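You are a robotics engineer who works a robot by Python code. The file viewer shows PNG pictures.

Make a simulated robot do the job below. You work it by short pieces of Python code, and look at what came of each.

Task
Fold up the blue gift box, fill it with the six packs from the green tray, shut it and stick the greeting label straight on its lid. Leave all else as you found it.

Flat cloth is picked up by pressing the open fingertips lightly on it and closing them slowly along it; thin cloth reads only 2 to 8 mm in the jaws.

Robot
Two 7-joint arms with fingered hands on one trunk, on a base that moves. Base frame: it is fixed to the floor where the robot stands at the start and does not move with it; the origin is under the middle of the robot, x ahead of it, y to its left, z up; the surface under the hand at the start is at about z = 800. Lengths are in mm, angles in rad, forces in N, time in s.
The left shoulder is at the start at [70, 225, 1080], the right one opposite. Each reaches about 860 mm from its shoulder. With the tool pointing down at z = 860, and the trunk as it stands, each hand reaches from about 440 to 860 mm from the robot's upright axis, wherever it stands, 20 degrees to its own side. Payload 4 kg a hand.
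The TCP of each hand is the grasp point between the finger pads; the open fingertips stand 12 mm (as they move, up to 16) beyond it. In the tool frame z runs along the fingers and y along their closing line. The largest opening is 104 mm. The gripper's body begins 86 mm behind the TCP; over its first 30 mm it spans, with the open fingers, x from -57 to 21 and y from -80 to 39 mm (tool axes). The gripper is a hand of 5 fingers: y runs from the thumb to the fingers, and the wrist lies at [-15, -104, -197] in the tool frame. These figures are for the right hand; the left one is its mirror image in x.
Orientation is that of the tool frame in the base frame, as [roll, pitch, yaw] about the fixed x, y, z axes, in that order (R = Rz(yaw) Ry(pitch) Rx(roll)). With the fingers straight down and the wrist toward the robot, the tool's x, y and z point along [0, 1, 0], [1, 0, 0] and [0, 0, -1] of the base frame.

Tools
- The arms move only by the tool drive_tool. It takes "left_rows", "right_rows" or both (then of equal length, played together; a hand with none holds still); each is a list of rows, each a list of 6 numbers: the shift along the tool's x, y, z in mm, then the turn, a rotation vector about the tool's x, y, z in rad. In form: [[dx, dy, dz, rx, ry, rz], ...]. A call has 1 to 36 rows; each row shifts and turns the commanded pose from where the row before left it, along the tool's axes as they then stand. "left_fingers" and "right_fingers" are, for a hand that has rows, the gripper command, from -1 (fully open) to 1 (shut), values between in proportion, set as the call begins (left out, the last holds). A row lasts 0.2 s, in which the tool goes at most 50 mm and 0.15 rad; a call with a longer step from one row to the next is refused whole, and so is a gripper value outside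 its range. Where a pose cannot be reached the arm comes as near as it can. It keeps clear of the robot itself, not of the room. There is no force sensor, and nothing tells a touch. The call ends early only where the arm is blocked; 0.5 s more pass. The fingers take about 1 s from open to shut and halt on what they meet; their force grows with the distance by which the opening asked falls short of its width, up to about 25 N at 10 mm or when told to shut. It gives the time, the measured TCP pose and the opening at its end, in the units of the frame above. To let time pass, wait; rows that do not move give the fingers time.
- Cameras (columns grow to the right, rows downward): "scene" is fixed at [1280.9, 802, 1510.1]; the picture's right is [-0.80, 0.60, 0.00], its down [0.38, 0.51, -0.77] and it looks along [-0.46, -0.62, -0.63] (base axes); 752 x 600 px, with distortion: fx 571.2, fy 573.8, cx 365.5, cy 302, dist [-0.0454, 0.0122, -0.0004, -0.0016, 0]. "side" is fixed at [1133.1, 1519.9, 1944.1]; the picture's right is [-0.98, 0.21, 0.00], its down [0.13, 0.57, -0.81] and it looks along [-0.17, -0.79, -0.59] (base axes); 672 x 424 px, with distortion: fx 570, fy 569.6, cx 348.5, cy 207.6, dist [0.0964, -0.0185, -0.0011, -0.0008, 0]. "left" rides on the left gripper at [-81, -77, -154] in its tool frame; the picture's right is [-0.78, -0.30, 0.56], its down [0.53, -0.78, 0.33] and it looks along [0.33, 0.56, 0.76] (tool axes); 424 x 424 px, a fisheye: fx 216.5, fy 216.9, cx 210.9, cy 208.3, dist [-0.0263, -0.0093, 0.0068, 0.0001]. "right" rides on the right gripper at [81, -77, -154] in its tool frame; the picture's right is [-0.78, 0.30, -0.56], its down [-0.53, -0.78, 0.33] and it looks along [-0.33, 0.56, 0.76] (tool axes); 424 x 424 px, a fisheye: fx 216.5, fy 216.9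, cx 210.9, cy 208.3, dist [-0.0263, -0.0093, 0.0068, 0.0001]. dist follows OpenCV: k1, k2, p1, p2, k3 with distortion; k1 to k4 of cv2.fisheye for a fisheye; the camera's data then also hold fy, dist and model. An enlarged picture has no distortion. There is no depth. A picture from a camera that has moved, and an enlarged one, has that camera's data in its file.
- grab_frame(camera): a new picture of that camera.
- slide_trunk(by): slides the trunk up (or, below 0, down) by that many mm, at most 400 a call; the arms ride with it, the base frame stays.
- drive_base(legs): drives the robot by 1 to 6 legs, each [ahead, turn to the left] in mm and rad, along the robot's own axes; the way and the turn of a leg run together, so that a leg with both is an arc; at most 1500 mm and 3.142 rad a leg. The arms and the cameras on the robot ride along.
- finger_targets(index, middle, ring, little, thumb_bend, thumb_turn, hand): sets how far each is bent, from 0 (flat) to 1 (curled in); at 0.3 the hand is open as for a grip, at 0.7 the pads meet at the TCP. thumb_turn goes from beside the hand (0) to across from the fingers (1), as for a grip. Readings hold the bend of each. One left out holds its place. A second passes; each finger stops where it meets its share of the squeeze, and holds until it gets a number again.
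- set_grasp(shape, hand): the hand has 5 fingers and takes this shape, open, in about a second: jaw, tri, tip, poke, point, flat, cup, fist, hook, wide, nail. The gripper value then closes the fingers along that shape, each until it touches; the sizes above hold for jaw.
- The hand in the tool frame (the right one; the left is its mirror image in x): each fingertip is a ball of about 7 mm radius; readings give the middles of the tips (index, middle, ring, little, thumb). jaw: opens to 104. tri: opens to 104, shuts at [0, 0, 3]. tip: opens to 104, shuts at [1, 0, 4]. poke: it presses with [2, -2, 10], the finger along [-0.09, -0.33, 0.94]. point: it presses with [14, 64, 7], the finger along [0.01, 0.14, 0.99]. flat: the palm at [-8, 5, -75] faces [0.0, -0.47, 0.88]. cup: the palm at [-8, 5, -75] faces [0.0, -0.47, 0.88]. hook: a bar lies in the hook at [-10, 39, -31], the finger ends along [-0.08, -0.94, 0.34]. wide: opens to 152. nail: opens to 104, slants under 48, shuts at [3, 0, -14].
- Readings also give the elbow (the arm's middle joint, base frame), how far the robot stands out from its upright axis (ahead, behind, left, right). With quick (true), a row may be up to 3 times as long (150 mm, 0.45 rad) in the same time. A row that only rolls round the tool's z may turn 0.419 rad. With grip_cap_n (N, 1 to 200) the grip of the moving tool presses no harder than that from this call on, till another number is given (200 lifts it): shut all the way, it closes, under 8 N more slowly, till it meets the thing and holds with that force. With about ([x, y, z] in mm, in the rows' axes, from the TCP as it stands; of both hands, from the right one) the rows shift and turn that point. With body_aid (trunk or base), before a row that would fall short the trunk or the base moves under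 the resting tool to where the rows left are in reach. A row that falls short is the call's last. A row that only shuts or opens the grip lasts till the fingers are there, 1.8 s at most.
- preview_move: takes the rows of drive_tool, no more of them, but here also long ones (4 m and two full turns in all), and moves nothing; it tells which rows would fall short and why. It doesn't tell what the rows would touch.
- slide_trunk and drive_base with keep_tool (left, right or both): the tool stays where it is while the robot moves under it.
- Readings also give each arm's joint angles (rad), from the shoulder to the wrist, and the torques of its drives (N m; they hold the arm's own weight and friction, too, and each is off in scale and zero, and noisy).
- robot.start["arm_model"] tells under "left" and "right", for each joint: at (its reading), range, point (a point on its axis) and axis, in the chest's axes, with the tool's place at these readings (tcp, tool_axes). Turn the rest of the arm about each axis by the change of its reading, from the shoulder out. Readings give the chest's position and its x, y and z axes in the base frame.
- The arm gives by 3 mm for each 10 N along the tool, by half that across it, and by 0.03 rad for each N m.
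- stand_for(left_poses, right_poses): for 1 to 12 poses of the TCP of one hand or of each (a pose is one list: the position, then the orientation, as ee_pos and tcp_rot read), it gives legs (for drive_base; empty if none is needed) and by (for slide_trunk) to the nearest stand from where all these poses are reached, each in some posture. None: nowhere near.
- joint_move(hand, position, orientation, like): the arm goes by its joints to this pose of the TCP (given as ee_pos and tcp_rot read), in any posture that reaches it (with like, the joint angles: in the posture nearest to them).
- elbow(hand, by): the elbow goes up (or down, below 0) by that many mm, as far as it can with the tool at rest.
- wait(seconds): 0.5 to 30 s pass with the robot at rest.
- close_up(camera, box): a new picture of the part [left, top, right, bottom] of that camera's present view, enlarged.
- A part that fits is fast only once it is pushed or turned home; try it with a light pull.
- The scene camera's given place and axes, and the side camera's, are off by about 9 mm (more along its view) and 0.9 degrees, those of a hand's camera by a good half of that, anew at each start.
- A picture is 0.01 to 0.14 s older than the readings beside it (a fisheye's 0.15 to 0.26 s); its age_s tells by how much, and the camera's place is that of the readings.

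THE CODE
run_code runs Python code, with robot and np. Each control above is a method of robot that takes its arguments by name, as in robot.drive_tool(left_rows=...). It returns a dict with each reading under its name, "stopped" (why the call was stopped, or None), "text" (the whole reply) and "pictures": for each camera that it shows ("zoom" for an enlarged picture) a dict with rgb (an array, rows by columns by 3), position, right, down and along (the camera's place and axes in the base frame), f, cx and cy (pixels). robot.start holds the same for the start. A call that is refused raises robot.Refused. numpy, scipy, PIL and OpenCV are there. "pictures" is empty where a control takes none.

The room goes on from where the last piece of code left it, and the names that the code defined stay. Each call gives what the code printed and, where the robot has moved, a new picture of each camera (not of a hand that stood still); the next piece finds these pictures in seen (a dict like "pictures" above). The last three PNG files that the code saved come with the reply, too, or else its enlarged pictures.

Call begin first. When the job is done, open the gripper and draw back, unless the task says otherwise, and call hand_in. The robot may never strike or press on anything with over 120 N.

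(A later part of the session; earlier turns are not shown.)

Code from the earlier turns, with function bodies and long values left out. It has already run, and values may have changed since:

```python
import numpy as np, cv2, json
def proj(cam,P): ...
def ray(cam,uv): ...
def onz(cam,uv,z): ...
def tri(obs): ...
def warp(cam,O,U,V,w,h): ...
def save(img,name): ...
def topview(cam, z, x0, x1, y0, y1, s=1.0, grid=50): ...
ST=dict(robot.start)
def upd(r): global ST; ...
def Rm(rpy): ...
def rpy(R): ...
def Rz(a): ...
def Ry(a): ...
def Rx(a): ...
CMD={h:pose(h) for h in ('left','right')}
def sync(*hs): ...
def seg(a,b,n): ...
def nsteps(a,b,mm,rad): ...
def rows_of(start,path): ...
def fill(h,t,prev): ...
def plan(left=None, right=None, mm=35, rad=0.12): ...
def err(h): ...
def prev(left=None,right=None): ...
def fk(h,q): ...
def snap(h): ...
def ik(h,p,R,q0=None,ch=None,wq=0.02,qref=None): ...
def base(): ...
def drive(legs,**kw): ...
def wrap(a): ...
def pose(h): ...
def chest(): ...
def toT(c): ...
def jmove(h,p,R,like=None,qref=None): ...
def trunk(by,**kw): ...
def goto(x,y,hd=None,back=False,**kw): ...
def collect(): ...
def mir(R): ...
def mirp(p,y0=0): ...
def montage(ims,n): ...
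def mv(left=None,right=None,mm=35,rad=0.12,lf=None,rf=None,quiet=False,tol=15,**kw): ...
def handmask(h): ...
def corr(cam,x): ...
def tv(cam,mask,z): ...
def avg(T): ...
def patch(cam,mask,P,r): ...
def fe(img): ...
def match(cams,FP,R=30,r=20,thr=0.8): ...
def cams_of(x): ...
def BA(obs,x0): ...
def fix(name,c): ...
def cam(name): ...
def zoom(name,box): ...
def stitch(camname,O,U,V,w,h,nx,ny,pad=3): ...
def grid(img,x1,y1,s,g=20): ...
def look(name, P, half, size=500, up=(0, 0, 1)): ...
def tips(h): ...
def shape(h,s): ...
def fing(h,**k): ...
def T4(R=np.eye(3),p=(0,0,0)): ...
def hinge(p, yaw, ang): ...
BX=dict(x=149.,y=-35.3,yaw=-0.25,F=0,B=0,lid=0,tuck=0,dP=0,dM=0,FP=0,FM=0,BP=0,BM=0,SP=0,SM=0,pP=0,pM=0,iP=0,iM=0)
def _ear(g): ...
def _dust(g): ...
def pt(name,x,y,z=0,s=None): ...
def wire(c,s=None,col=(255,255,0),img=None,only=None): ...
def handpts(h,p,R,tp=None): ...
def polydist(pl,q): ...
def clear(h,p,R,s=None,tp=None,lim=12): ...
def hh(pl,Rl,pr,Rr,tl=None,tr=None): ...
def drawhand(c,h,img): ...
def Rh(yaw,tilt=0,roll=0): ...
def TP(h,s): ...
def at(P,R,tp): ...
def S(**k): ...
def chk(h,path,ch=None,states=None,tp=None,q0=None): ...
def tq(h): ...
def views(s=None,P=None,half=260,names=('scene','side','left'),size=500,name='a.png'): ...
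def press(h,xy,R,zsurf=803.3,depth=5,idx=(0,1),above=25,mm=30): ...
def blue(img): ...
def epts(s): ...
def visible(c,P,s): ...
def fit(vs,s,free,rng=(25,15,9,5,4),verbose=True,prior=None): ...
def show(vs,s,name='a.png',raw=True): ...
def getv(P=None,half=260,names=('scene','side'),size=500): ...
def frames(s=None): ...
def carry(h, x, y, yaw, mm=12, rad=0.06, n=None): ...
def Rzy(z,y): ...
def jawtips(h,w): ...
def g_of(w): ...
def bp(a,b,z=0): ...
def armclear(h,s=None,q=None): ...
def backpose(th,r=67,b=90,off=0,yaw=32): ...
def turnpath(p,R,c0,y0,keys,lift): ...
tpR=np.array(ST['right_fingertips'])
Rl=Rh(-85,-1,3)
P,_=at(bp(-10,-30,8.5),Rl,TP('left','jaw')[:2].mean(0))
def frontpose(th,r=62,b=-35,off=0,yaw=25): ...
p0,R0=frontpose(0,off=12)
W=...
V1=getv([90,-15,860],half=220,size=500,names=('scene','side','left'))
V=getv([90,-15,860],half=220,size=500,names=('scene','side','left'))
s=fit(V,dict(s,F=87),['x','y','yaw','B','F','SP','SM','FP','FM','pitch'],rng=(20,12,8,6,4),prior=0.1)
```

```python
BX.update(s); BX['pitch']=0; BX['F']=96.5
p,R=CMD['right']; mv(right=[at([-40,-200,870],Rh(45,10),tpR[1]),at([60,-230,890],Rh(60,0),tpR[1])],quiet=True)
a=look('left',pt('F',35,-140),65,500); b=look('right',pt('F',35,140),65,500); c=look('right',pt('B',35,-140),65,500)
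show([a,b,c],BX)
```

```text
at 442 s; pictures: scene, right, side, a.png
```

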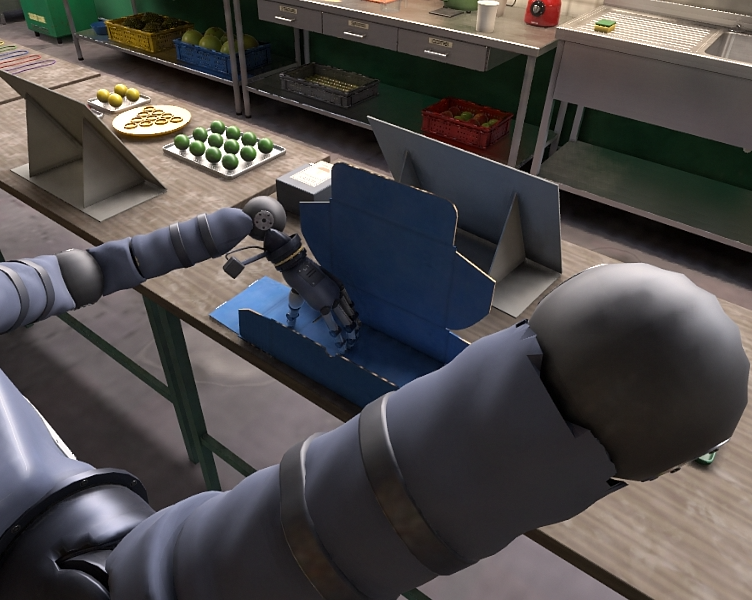

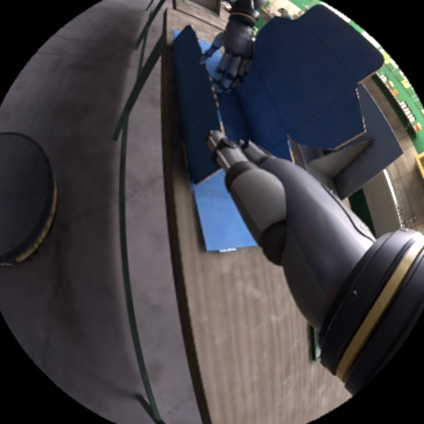

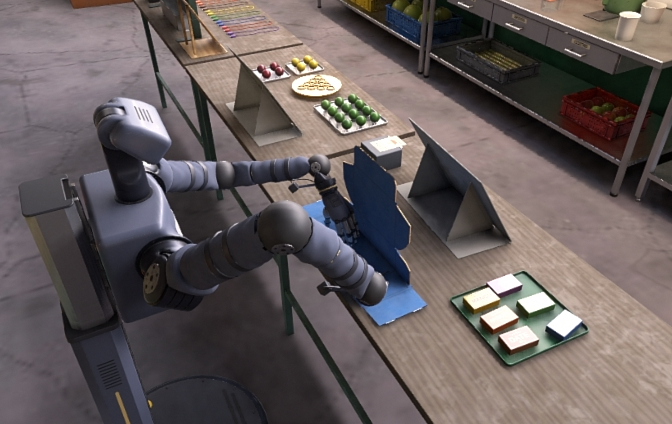

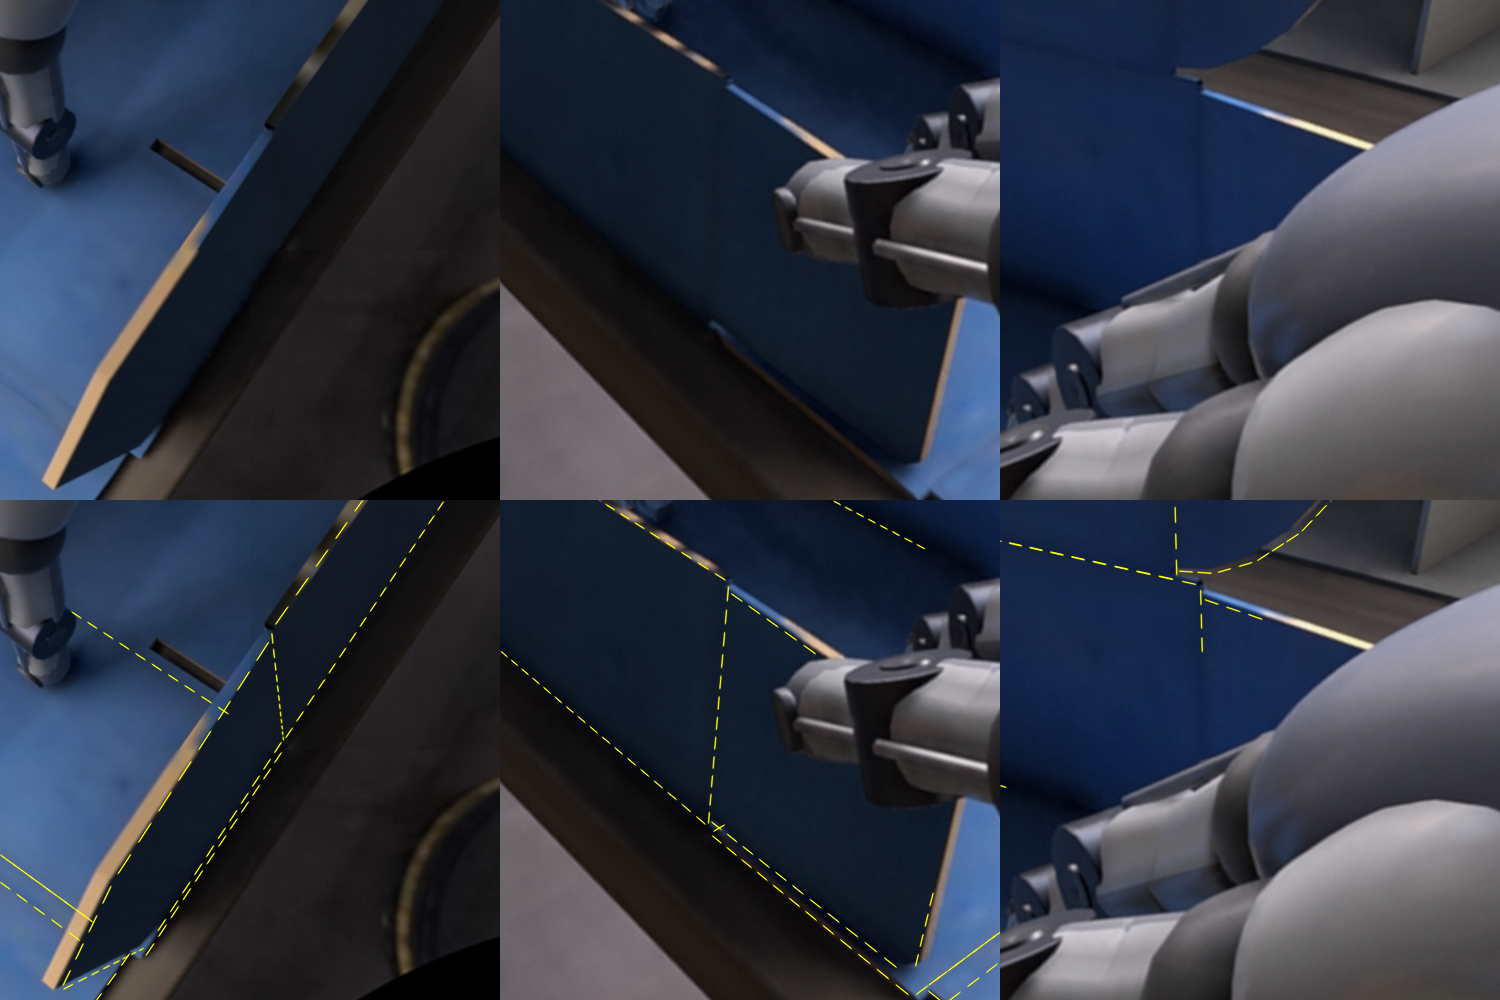

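```python
print(ST['right_joint angles'])
mv(right=[([60,-260,930],Rh(35,0))]); upd(robot.elbow(hand='right',by=-300)); print(ST['right_joint angles'],ST['right_elbow'])
shape('right','jaw'); tpR=np.array(ST['right_fingertips'])
def pullpose(th,r=62,b=60,off=0):
    R=Rh(10,np.interp(th,[55,100],[10,-5]))
    n=-frames(S(F=th))['F'][:3,2]; d=(tpR[:3]@R.T)@n; k=d.argmax()
    return at(pt('F',r,b,8.5+off,S(F=th)),R,tpR[:3].mean(0))[0]-n*(d[k]-d.mean()),R
p0,R0=pullpose(97,off=10)
W=[(p0+[0,0,50],R0),(p0,R0)]+[pullpose(t) for t in (97,80,65,55)]
chk('right',W,None,[S(F=t) for t in (97,97,97,80,65,55)],q0=np.array(ST['right_joint angles'])); print([hh(*pose('left'),*w) for w in W])
```

```text
[-0.646, 2.555, -0.101, 1.902, 0.56, 0.492, 1.136]
right at [  59.7 -258.1  930.3] err [-0.3  1.9  0.3] [-0.3 -0.1 -0.1] open 0.0
[-0.625, 2.473, 0.255, 1.922, -0.812, 0.246, 2.948] [1084.6, 745.5, 1310.6]
0 p [  2. -77. 918.] q [-1.1, 2.52, 1.1, 2.16, 1.17, -1.05, 1.5] e 22 3 elb [-155. -424. 1231.] {}
1 p [  2. -77. 868.] q [-1.1, 2.52, 0.94, 2.18, 1.03, -0.92, 1.6] e 38 4 elb [-155. -425. 1228.] {'F': 'f1:5'}
2 p [ -8. -78. 869.] q [-1.1, 2.52, 0.95, 2.21, 1.02, -0.94, 1.62] e 35 4 elb [-155. -425. 1228.] {'F': 'f1:-3'}
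3 p [-26. -78. 866.] q [-1.1, 2.52, 0.92, 2.31, 0.83, -1.0, 1.79] e 33 4 elb [-155. -425. 1228.] {'F': 'f1:-0'}
4 p [-43. -79. 859.] q [-1.1, 2.52, 0.86, 2.4, 0.66, -1.06, 1.94] e 37 4 elb [-155. -426. 1227.] {'F': 'f0:0'}
5 p [-53. -79. 852.] q [-1.1, 2.52, 0.81, 2.45, 0.53, -1.09, 2.02] e 42 5 elb [-155. -426. 1226.] {'F': 'f0:-0'}
[(87, np.str_('f0'), np.str_('f0')), (73, np.str_('f0'), np.str_('f0')), (79, np.str_('f0'), np.str_('f0')), (92, np.str_('f0'), np.str_('f0')), (105, np.str_('f0'), np.str_('f0')), (113, np.str_('f0'), np.str_('f0'))]
at 448 s; pictures: scene, right, side
```

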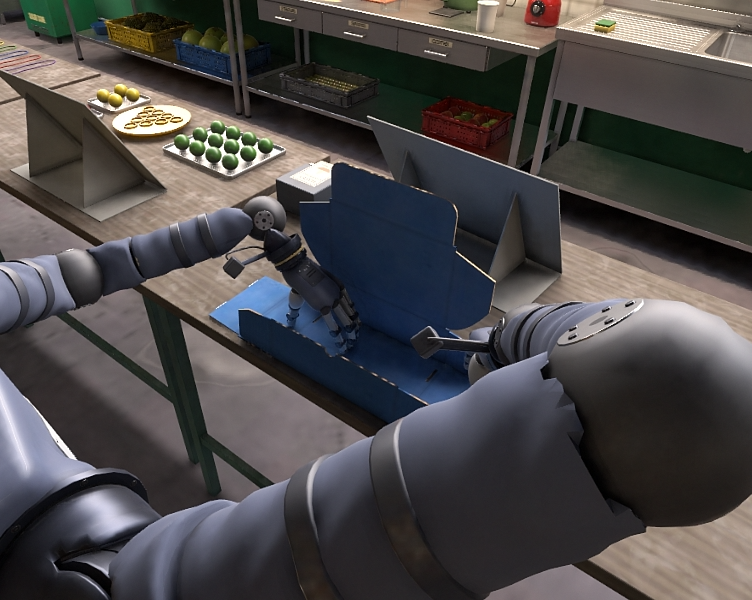

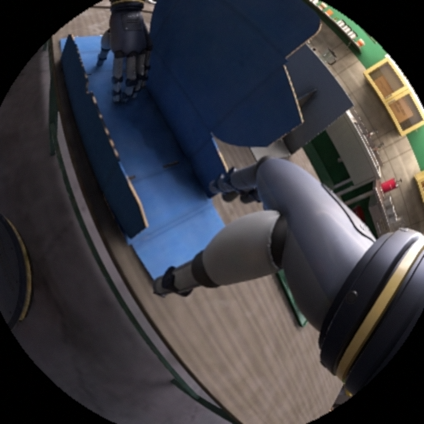

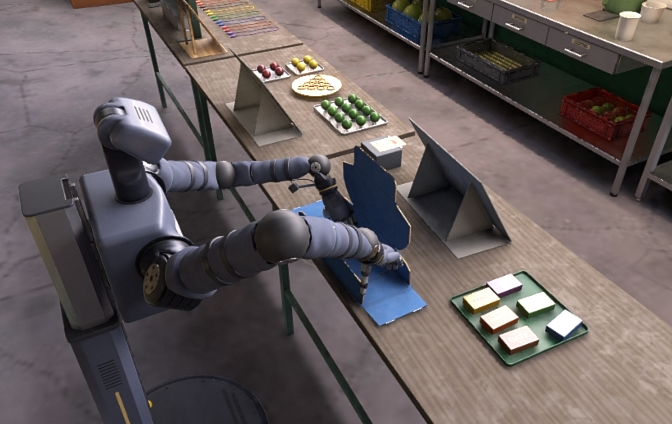

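```python
mv(right=[([20,-480,1000],Rh(15,0))]); trunk(90,keep_tool='both'); print(err('left'),ST['right_joint angles']); sync('right')
q=ik('right',[30,-470,1000],Rh(15,0)); print(np.round(q[0],2).tolist(),q[1:])
jmove('right',[30,-470,1000],Rh(15,0),q[0])
```

```text
right at [  17.6 -480.1  998.2] err [-2.4 -0.1 -1.8] [ 0.1 -0.  -0.1] open 103.4
(array([ 1.2, -1.4,  7. ]), array([-1.2, -0.3, -0.1])) [-0.283, 2.147, -0.246, 1.798, -0.721, 0.344, 2.681]
[0.25, 1.22, 0.02, 1.79, 1.32, -1.27, -0.05] (np.float64(0.00032400353396680844), np.float64(4.008461217306067e-05), array([-358. , -555.4, 1097.6]))
right at [  30.2 -471.2  999.8] err [ 0.2 -1.2 -0.2] [-0.2 -0.1 -0. ] q [0.26, 1.227, 0.012, 1.785, 1.318, -1.265, -0.045]
at 456 s; pictures: scene, right, left, side
```

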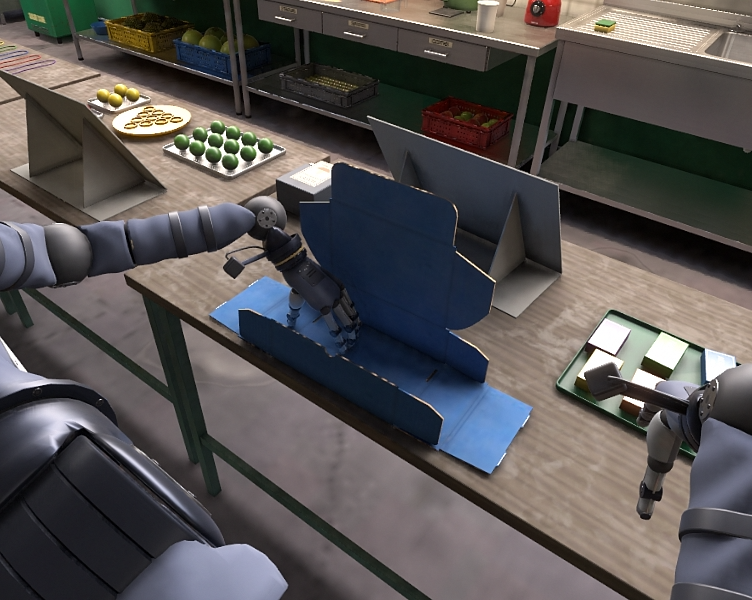

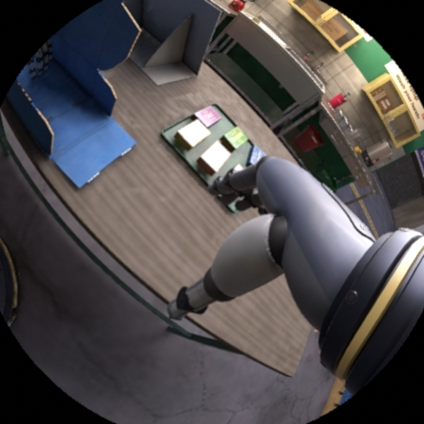

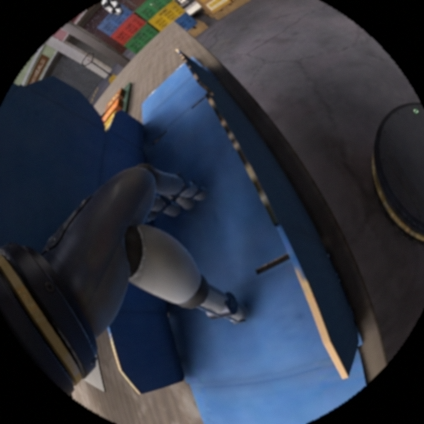

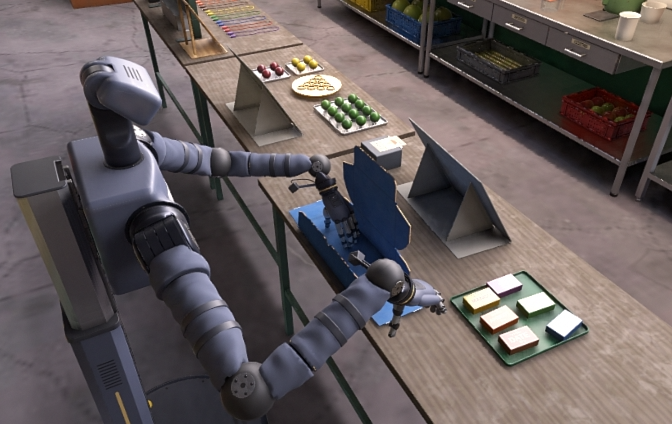

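```python
def pullpose(th,r=60,b=60,off=0):
    R=Rh(5,np.interp(th,[55,100],[8,-5]))
    n=-frames(S(F=th))['F'][:3,2]; d=(tpR[:3]@R.T)@n; k=d.argmax()
    return at(pt('F',r,b,8.5+off,S(F=th)),R,tpR[:3].mean(0))[0]-n*(d[k]-d.mean()),R
p0,R0=pullpose(97,off=12)
mv(right=[([20,-250,950],Rh(10)),(p0+[0,0,55],R0)]); print(ST['right_joint angles']); mv(right=[(p0,R0)],mm=15)
FR=['x','y','yaw','B','F','SP','SM','FP','FM']
def meas(s0,free=FR,names=('scene','side','left'),P=None,half=220,name='a.png',rng=(20,12,8,6,4),raw=False,prior=0.1,size=500):
    global V
    V=getv(P or [BX['x']-10,BX['y'],860],half=half,size=size,names=names); s=fit(V,s0,free,rng=rng,prior=prior); show(V,s,name,raw=raw); return s
mv(right=[pullpose(t) for t in (95,85,75,65)],mm=6); s=meas(S(F=68),name='b.png'); robot.wait(seconds=2)
mv(right=[pullpose(t) for t in (75,85,95)]+[(p0,R0)],mm=6); s=meas(S(F=92))
```

```text
right at [  1.9 -69.9 921.8] err [-0.9  2.   0.9] [-0.1 -0.3  0.3] open 103.4
[0.693, 0.325, -0.848, 2.058, 0.346, -1.838, 0.888]
right at [  3.6 -72.6 867.6] err [ 0.8 -0.7  1.7] [ 0.  -0.1 -0.1] open 103.4
right at [-43.6 -72.6 859.4] err [-0.4  0.8  0.9] [-0.1 -0.1 -0. ] open 104.0
{'x': 114.9, 'y': -14.8, 'yaw': -178.4, 'B': 92.0, 'F': 65.1, 'SP': 1.9, 'SM': 0.2, 'FP': 2.8, 'FM': -0.5} n 1002 med 0.25
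right at [  2.9 -72.2 865.6] err [ 0.1 -0.3 -0.3] [-0.1 -0.3  0.2] open 102.9
{'x': 114.3, 'y': -14.9, 'yaw': -178.4, 'B': 91.9, 'F': 86.9, 'SP': 1.8, 'SM': 0.2, 'FP': -1.4, 'FM': -4.8} n 862 med 0.35
at 467 s; pictures: scene, right, side, b.png, a.png
```

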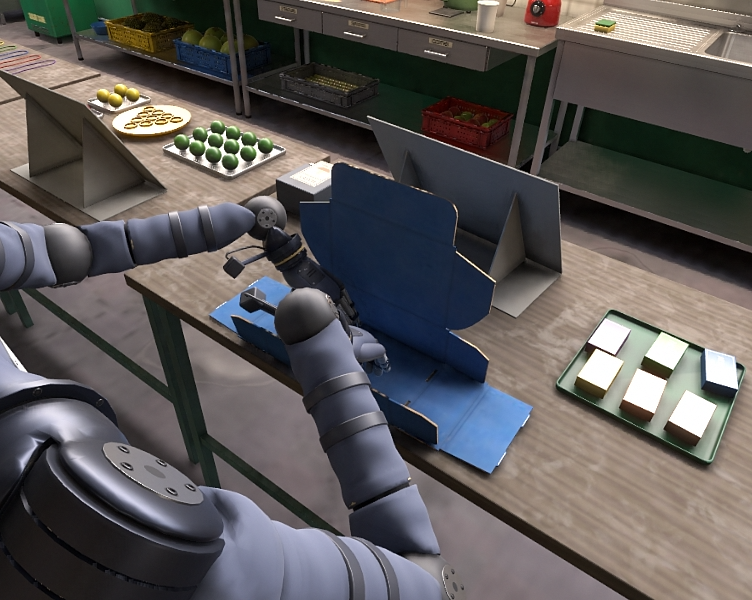

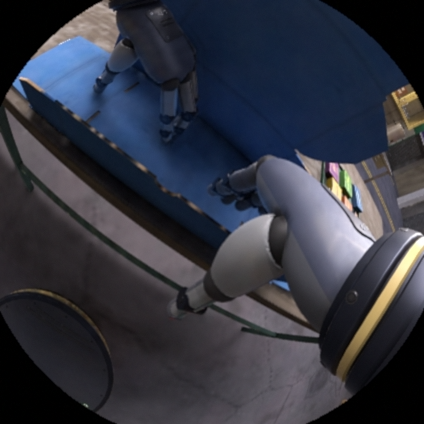

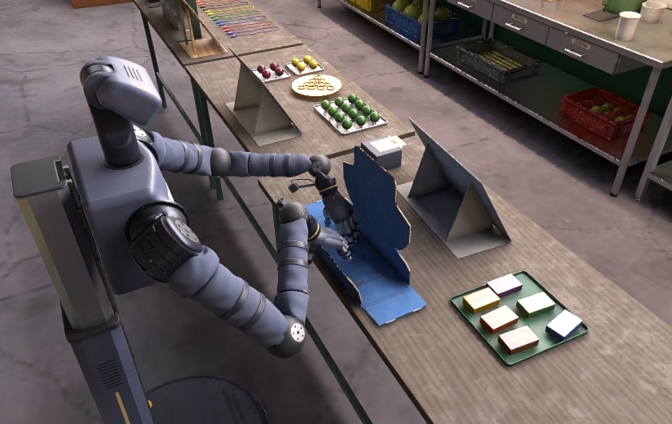

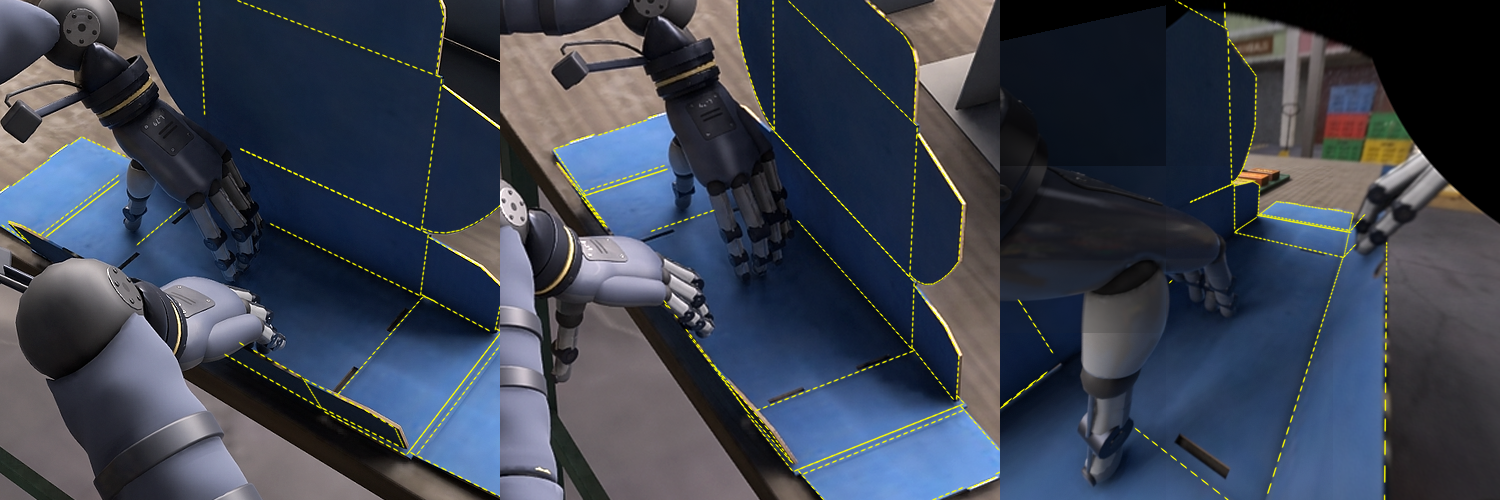

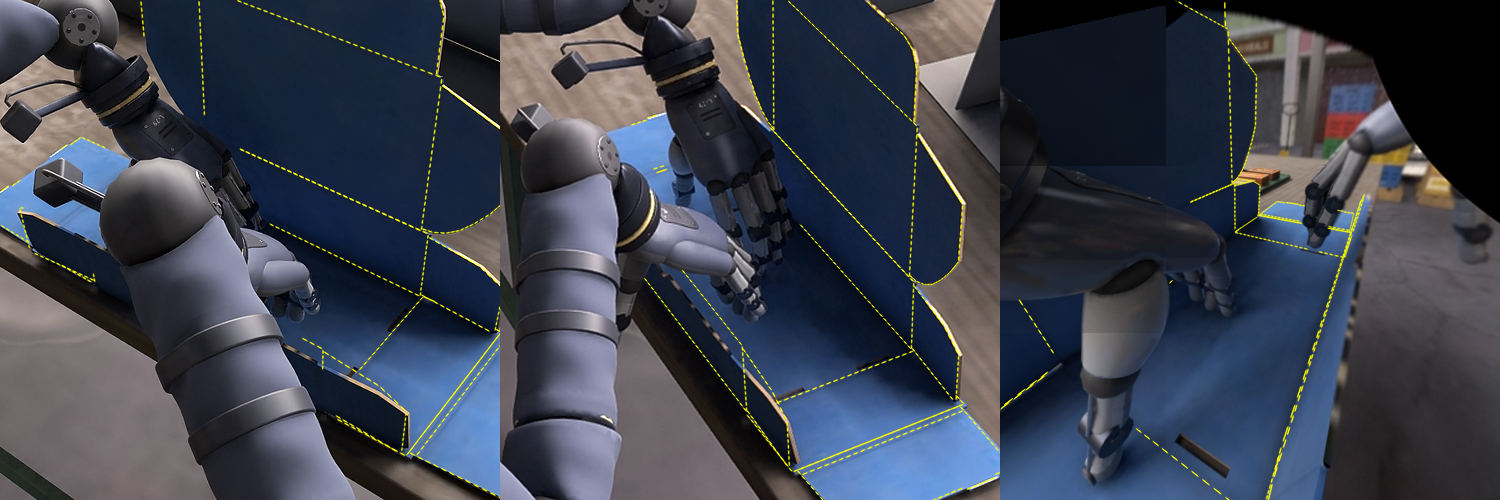

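```python
V['right']=look('right',[60,-15,850],150,500)
s=fit(V,S(F=78,FP=0,FM=0),FR,rng=(12,8,6,4),prior=0.15); show(V,s,raw=False)
```

```text
{'x': 114.5, 'y': -15.1, 'yaw': -178.3, 'B': 91.9, 'F': 78.2, 'SP': 1.7, 'SM': 0.3, 'FP': 2.2, 'FM': -2.0} n 1015 med 0.46
at 467 s; pictures: a.png
```

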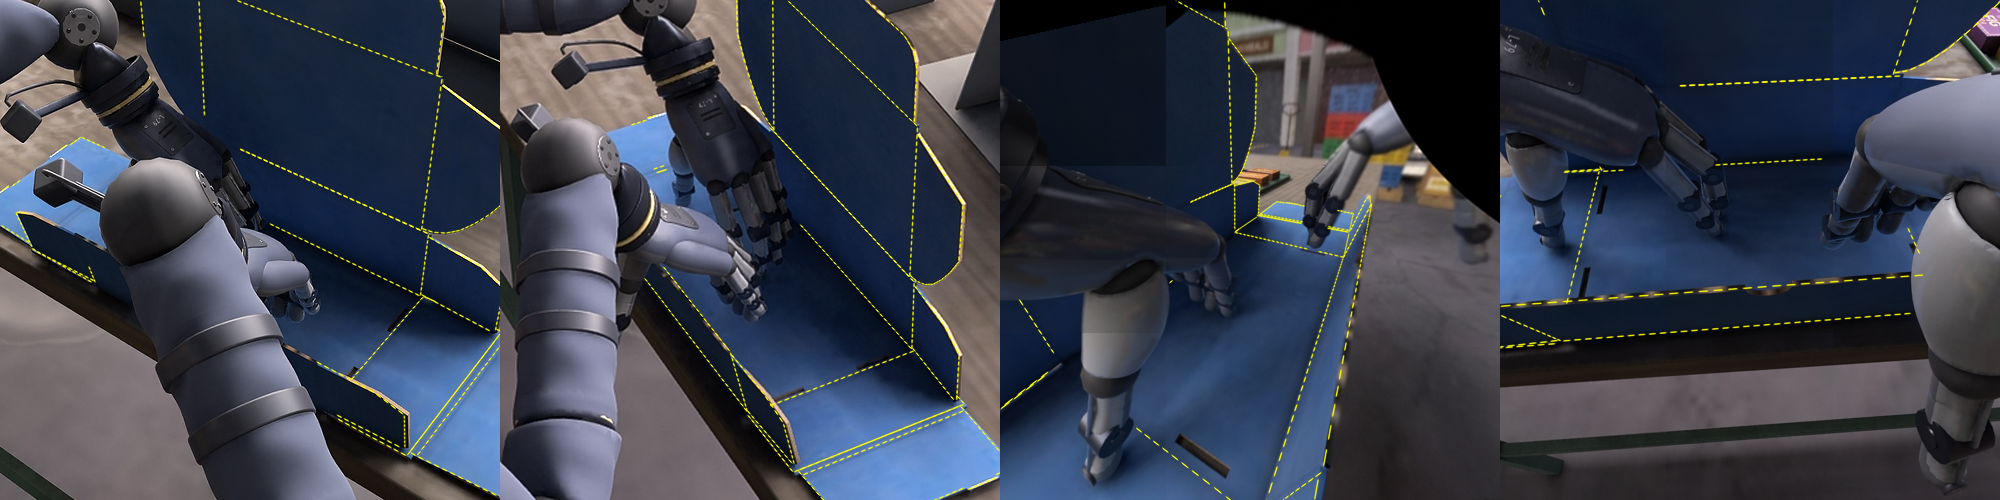

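```python
BX.update(x=114.5,y=-15.1,yaw=-178.3,B=91.9,F=78.2,SP=1.7,SM=0.3,FP=2,FM=-1)
def touch(h,panel,s,x,y,side,R,idx=(0,1,2),off=0,tp=None):
    tp=np.array(ST[h+'_fingertips']) if tp is None else tp
    T=frames(s)[panel]; n=T[:3,2]*side; c=tp[list(idx)].mean(0)
    d=((tp[list(idx)]-c)@R.T)@n
    return (T[:3,3]+T[:3,:3]@[x,y,0]+n*(8.5+off-d.min())-R@c, R)
tpR=np.array(ST['right_fingertips'])
def fpush(th,off=0): return touch('right','F',S(F=th),60,35,-1,Rh(5,np.interp(th,[75,120],[15,5])),off=off,tp=tpR)
p,R=CMD['right']; p1,R1=fpush(78,10)
mv(right=[(p+[0,0,45],R),(p1+[0,0,45],R1),(p1,R1)],mm=20,quiet=True); print(clear('right',*fpush(115),S(F=115)),hh(*pose('left'),*fpush(118)))
def fset(th):
    mv(right=[fpush(t) for t in np.linspace(80,th,4)],mm=6,quiet=True); a=meas(S(F=th-1),['x','y','yaw','F'],name='b.png',rng=(12,8,6,4)); robot.wait(seconds=1)
    mv(right=[fpush(t) for t in np.linspace(th-10,78,3)]+[fpush(78,6)],mm=6,quiet=True); return meas(S(F=th-28),['x','y','yaw','F'],rng=(20,12,8,6,4))
s=fset(112)
```

```text
{'F': 'f2:0'} (61, np.str_('f0'), np.str_('f0'))
{'x': 113.8, 'y': -15.8, 'yaw': -178.3, 'F': 109.8} n 938 med 0.34
{'x': 114.1, 'y': -15.7, 'yaw': -178.1, 'F': 88.2} n 1081 med 0.58
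at 475 s; pictures: scene, right, side, b.png, a.png
```

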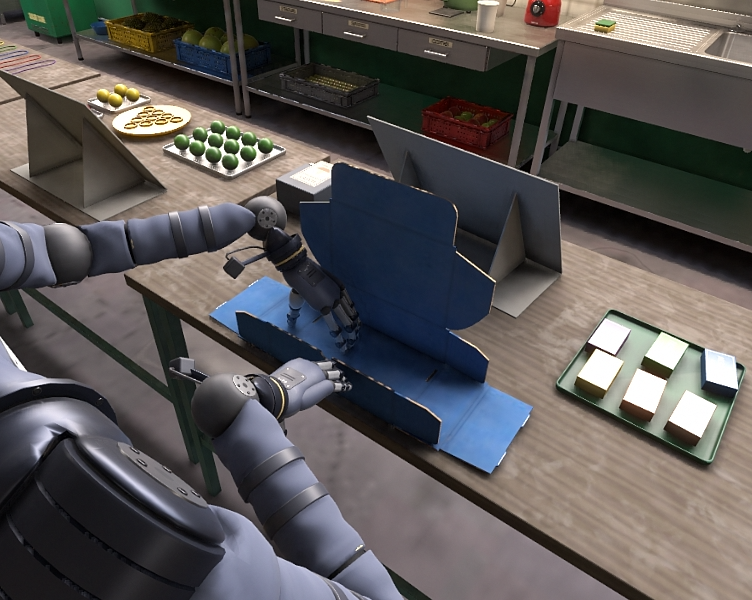

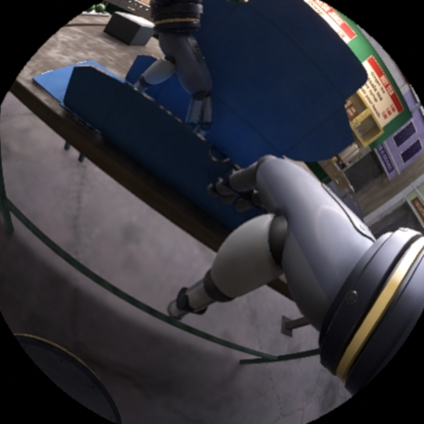

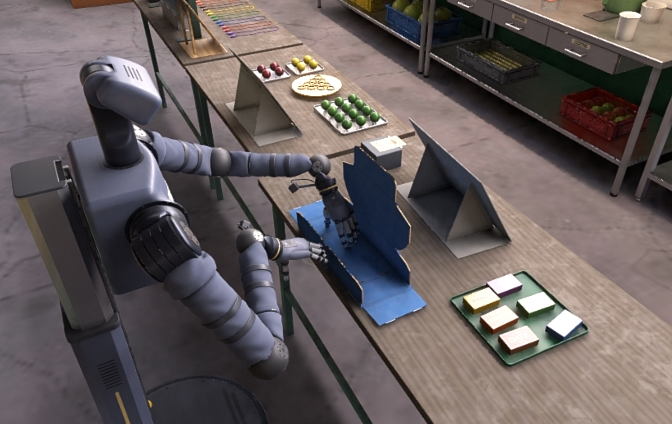

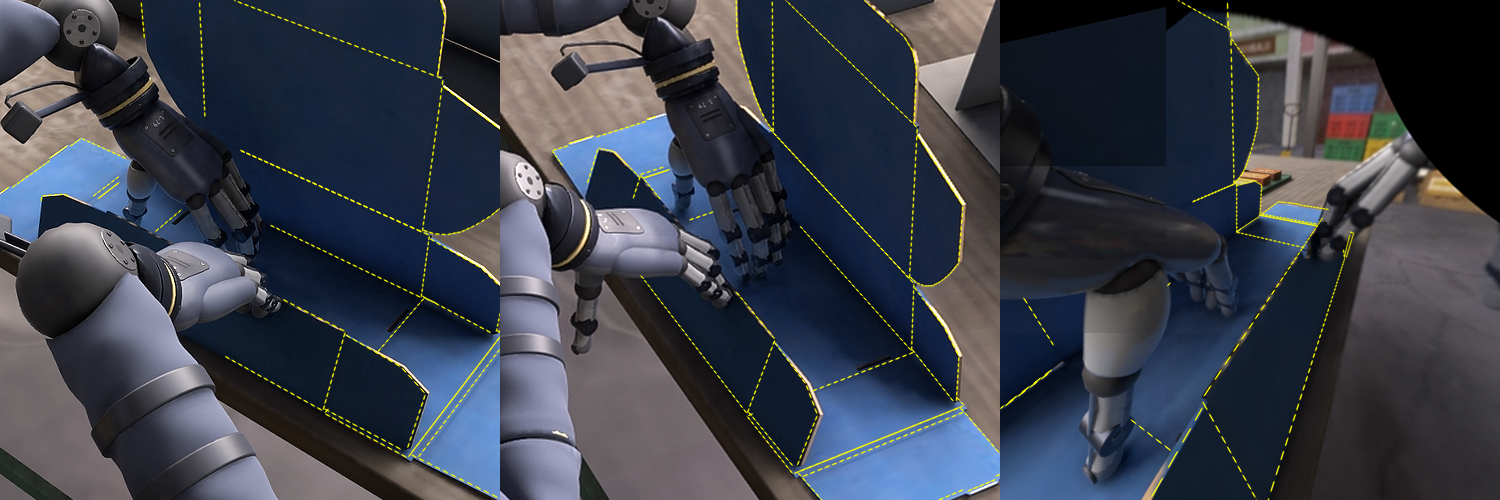

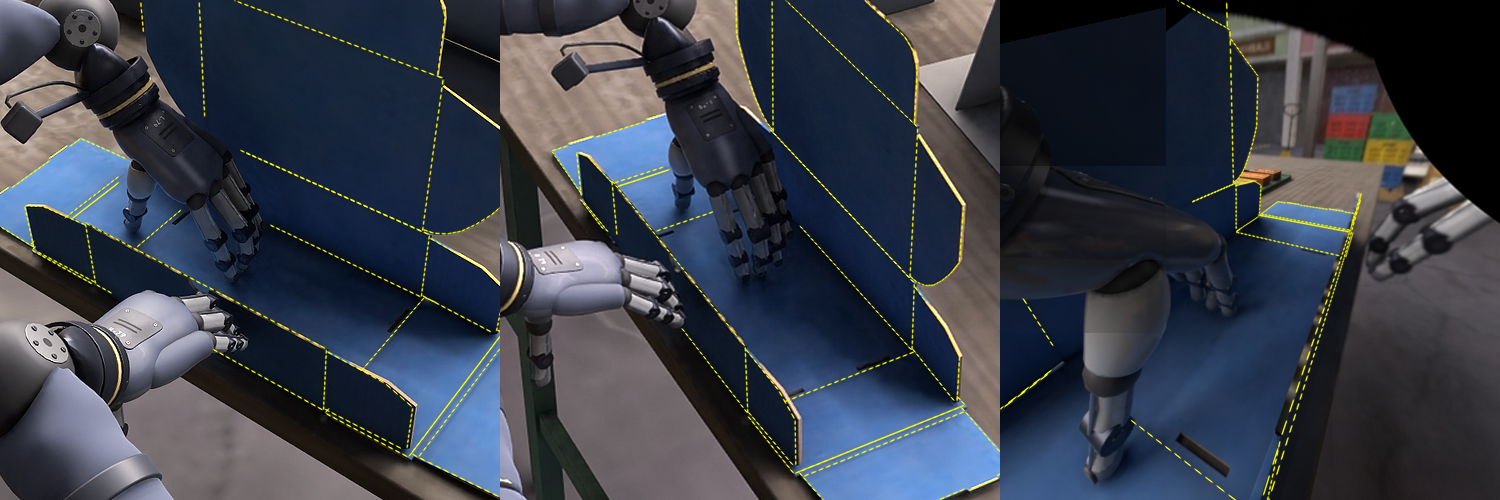

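```python
BX.update(s); BX['F']=89
p,R=CMD['left']; mv(left=[(p+[0,0,25],R)],mm=10,quiet=True); mv(left=[(p+[-10,60,90],R),([70,290,920],Rh(-75,5))],quiet=True); shape('left','jaw')
Rp=Rh(BX['yaw']+180,-8); p1,R1=touch('right','F',BX,28,0,1,Rp,off=10,tp=tpR); print(clear('right',p1,R1,lim=15))
p,R=CMD['right']; mv(right=[(p+[0,0,55],R),(p1+[0,0,85],R1)],quiet=True); mv(right=[(p1,R1)],mm=15)
mv(right=[(p1+[-10-44,0,0],R1)],mm=5); mv(right=[(p1+[-44,0,0],R1),(p1+[-44,0,80],R1)],mm=15,quiet=True)
mv(right=[([20,-330,930],Rh(70,5))]); print(ST['right_joint angles'])
s=meas(S(x=70),FR+['lid','BP','BM'],names=('scene','side','left','right'),P=[90,-15,900],half=250,rng=(25,15,10,6,4))
```

```text
{'F': 'f2:6'}
right at [ -6.5  -8.3 843.9] err [-0.4  0.3  2.2] [0.2 0.1 0.1] open 103.1
right at [-60.8  -7.8 843.2] err [-0.7  0.8  1.5] [0.2 0.1 0.1] open 103.1
right at [  21.3 -331.   931.9] err [ 1.3 -1.   1.9] [ 0.5 -0.1  0.1] open 103.1
[0.672, 1.155, -0.661, 1.682, 1.84, -1.187, -0.951]
{'x': 74.7, 'y': -15.5, 'yaw': -176.9, 'B': 92.2, 'F': 77.0, 'SP': 2.0, 'SM': 1.4, 'FP': 3.1, 'FM': 1.2, 'lid': -0.8, 'BP': 4.0, 'BM': 0.3} n 1840 med 0.51
at 491 s; pictures: scene, right, left, side, a.png
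```

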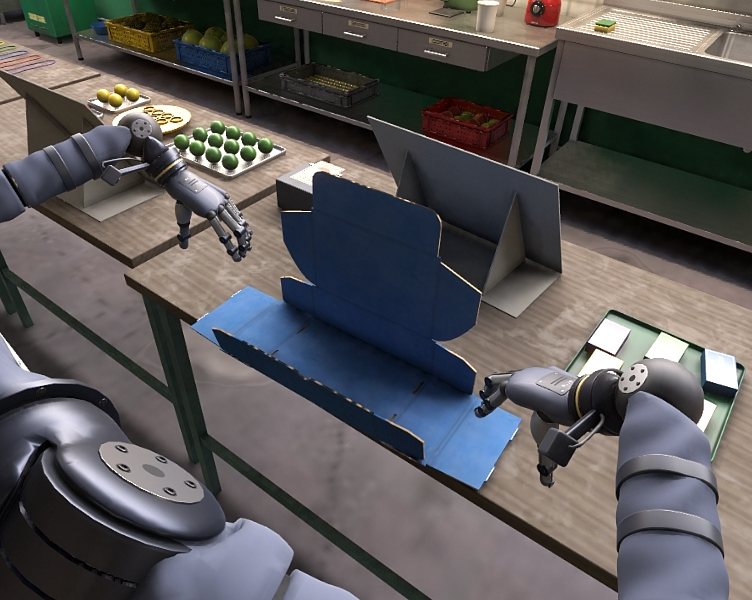

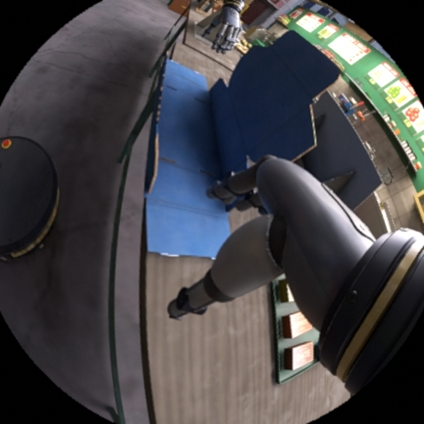

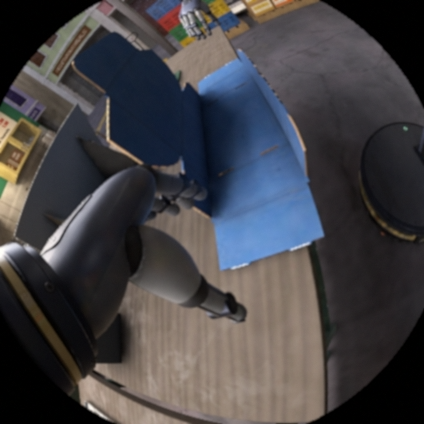

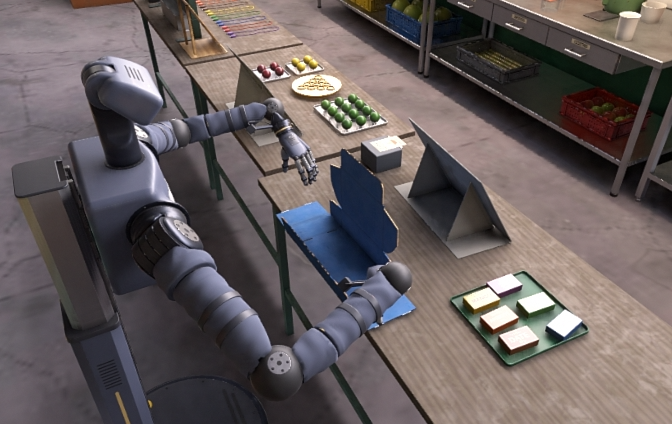

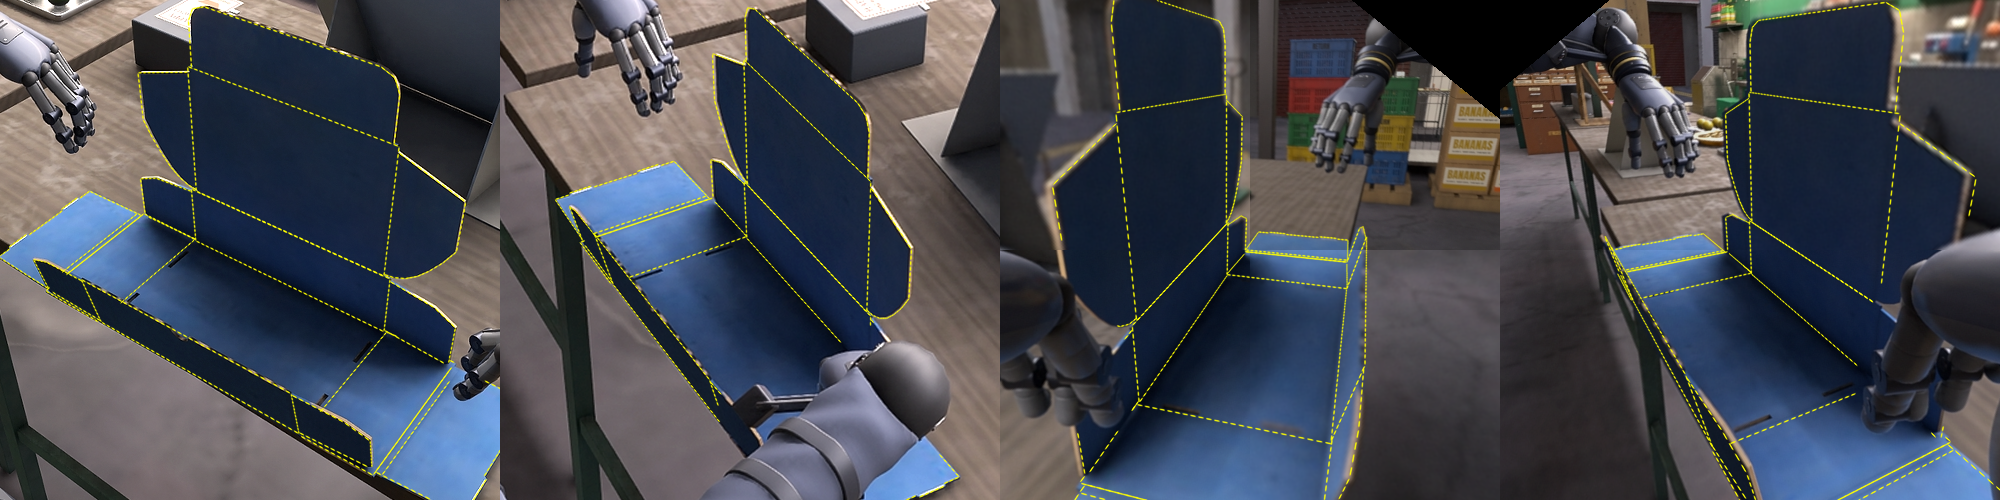

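```python
BX.update(s); drive([[-25,0]])
yb=BX['yaw']+180
Rl=Rh(-85+yb,-1,3); P,_=at(bp(-5,20,8.5),Rl,TP('left','jaw')[:2].mean(0)); print(clear('left',P,Rl,S(F=122),lim=20))
mv(left=[(P+[-10,60,100],Rl),(P+[0,0,50],Rl)],quiet=True); press('left',bp(-5,20)[:2],Rl,depth=7,above=15)
def fpush(th,off=0): return touch('right','F',S(F=th),60,45,-1,Rh(8,np.interp(th,[75,120],[15,5])),off=off,tp=tpR)
p1,R1=fpush(77,10)
mv(right=[([-50,-250,900],Rh(30,10)),(p1+[-10,0,10],R1),(p1,R1)]); print(ST['right_joint angles'],hh(*pose('left'),*fpush(122)))
s=fset(121)
```

```text
base [-502.  -22.] 0.5 odo [1450.2, 401.5, -2.877] out [617.0, 270.0, 556.0, 595.0]
{'base': 'f0:-1', 'F': 'th:13', 'table': 'f0:3'}
left at [ 69.6  22.1 813.1] err [-0.1 -0.2  5.2] [-1.  -0.5  0. ] open 100.4
[[ 72.1 -35.6 809.5]
 [ 89.5 -34.2 811. ]
 [105.3 -32.1 813.6]
 [119.1 -28.  834.7]
 [ 61.2  81.7 811. ]]
right at [-96.  -64.4 843.9] err [ 1.1 -0.5 -0.1] [-0.3 -0.2  0. ] open 103.1
[0.208, 0.438, -1.0, 2.269, -0.316, -1.461, 0.937] (39, np.str_('f0'), np.str_('f0'))
{'x': 75.5, 'y': -13.5, 'yaw': -177.1, 'F': 117.9} n 868 med 0.41
{'x': 75.1, 'y': -14.7, 'yaw': -176.9, 'F': 89.9} n 1064 med 0.44
at 507 s; pictures: scene, right, left, side, b.png, a.png
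```

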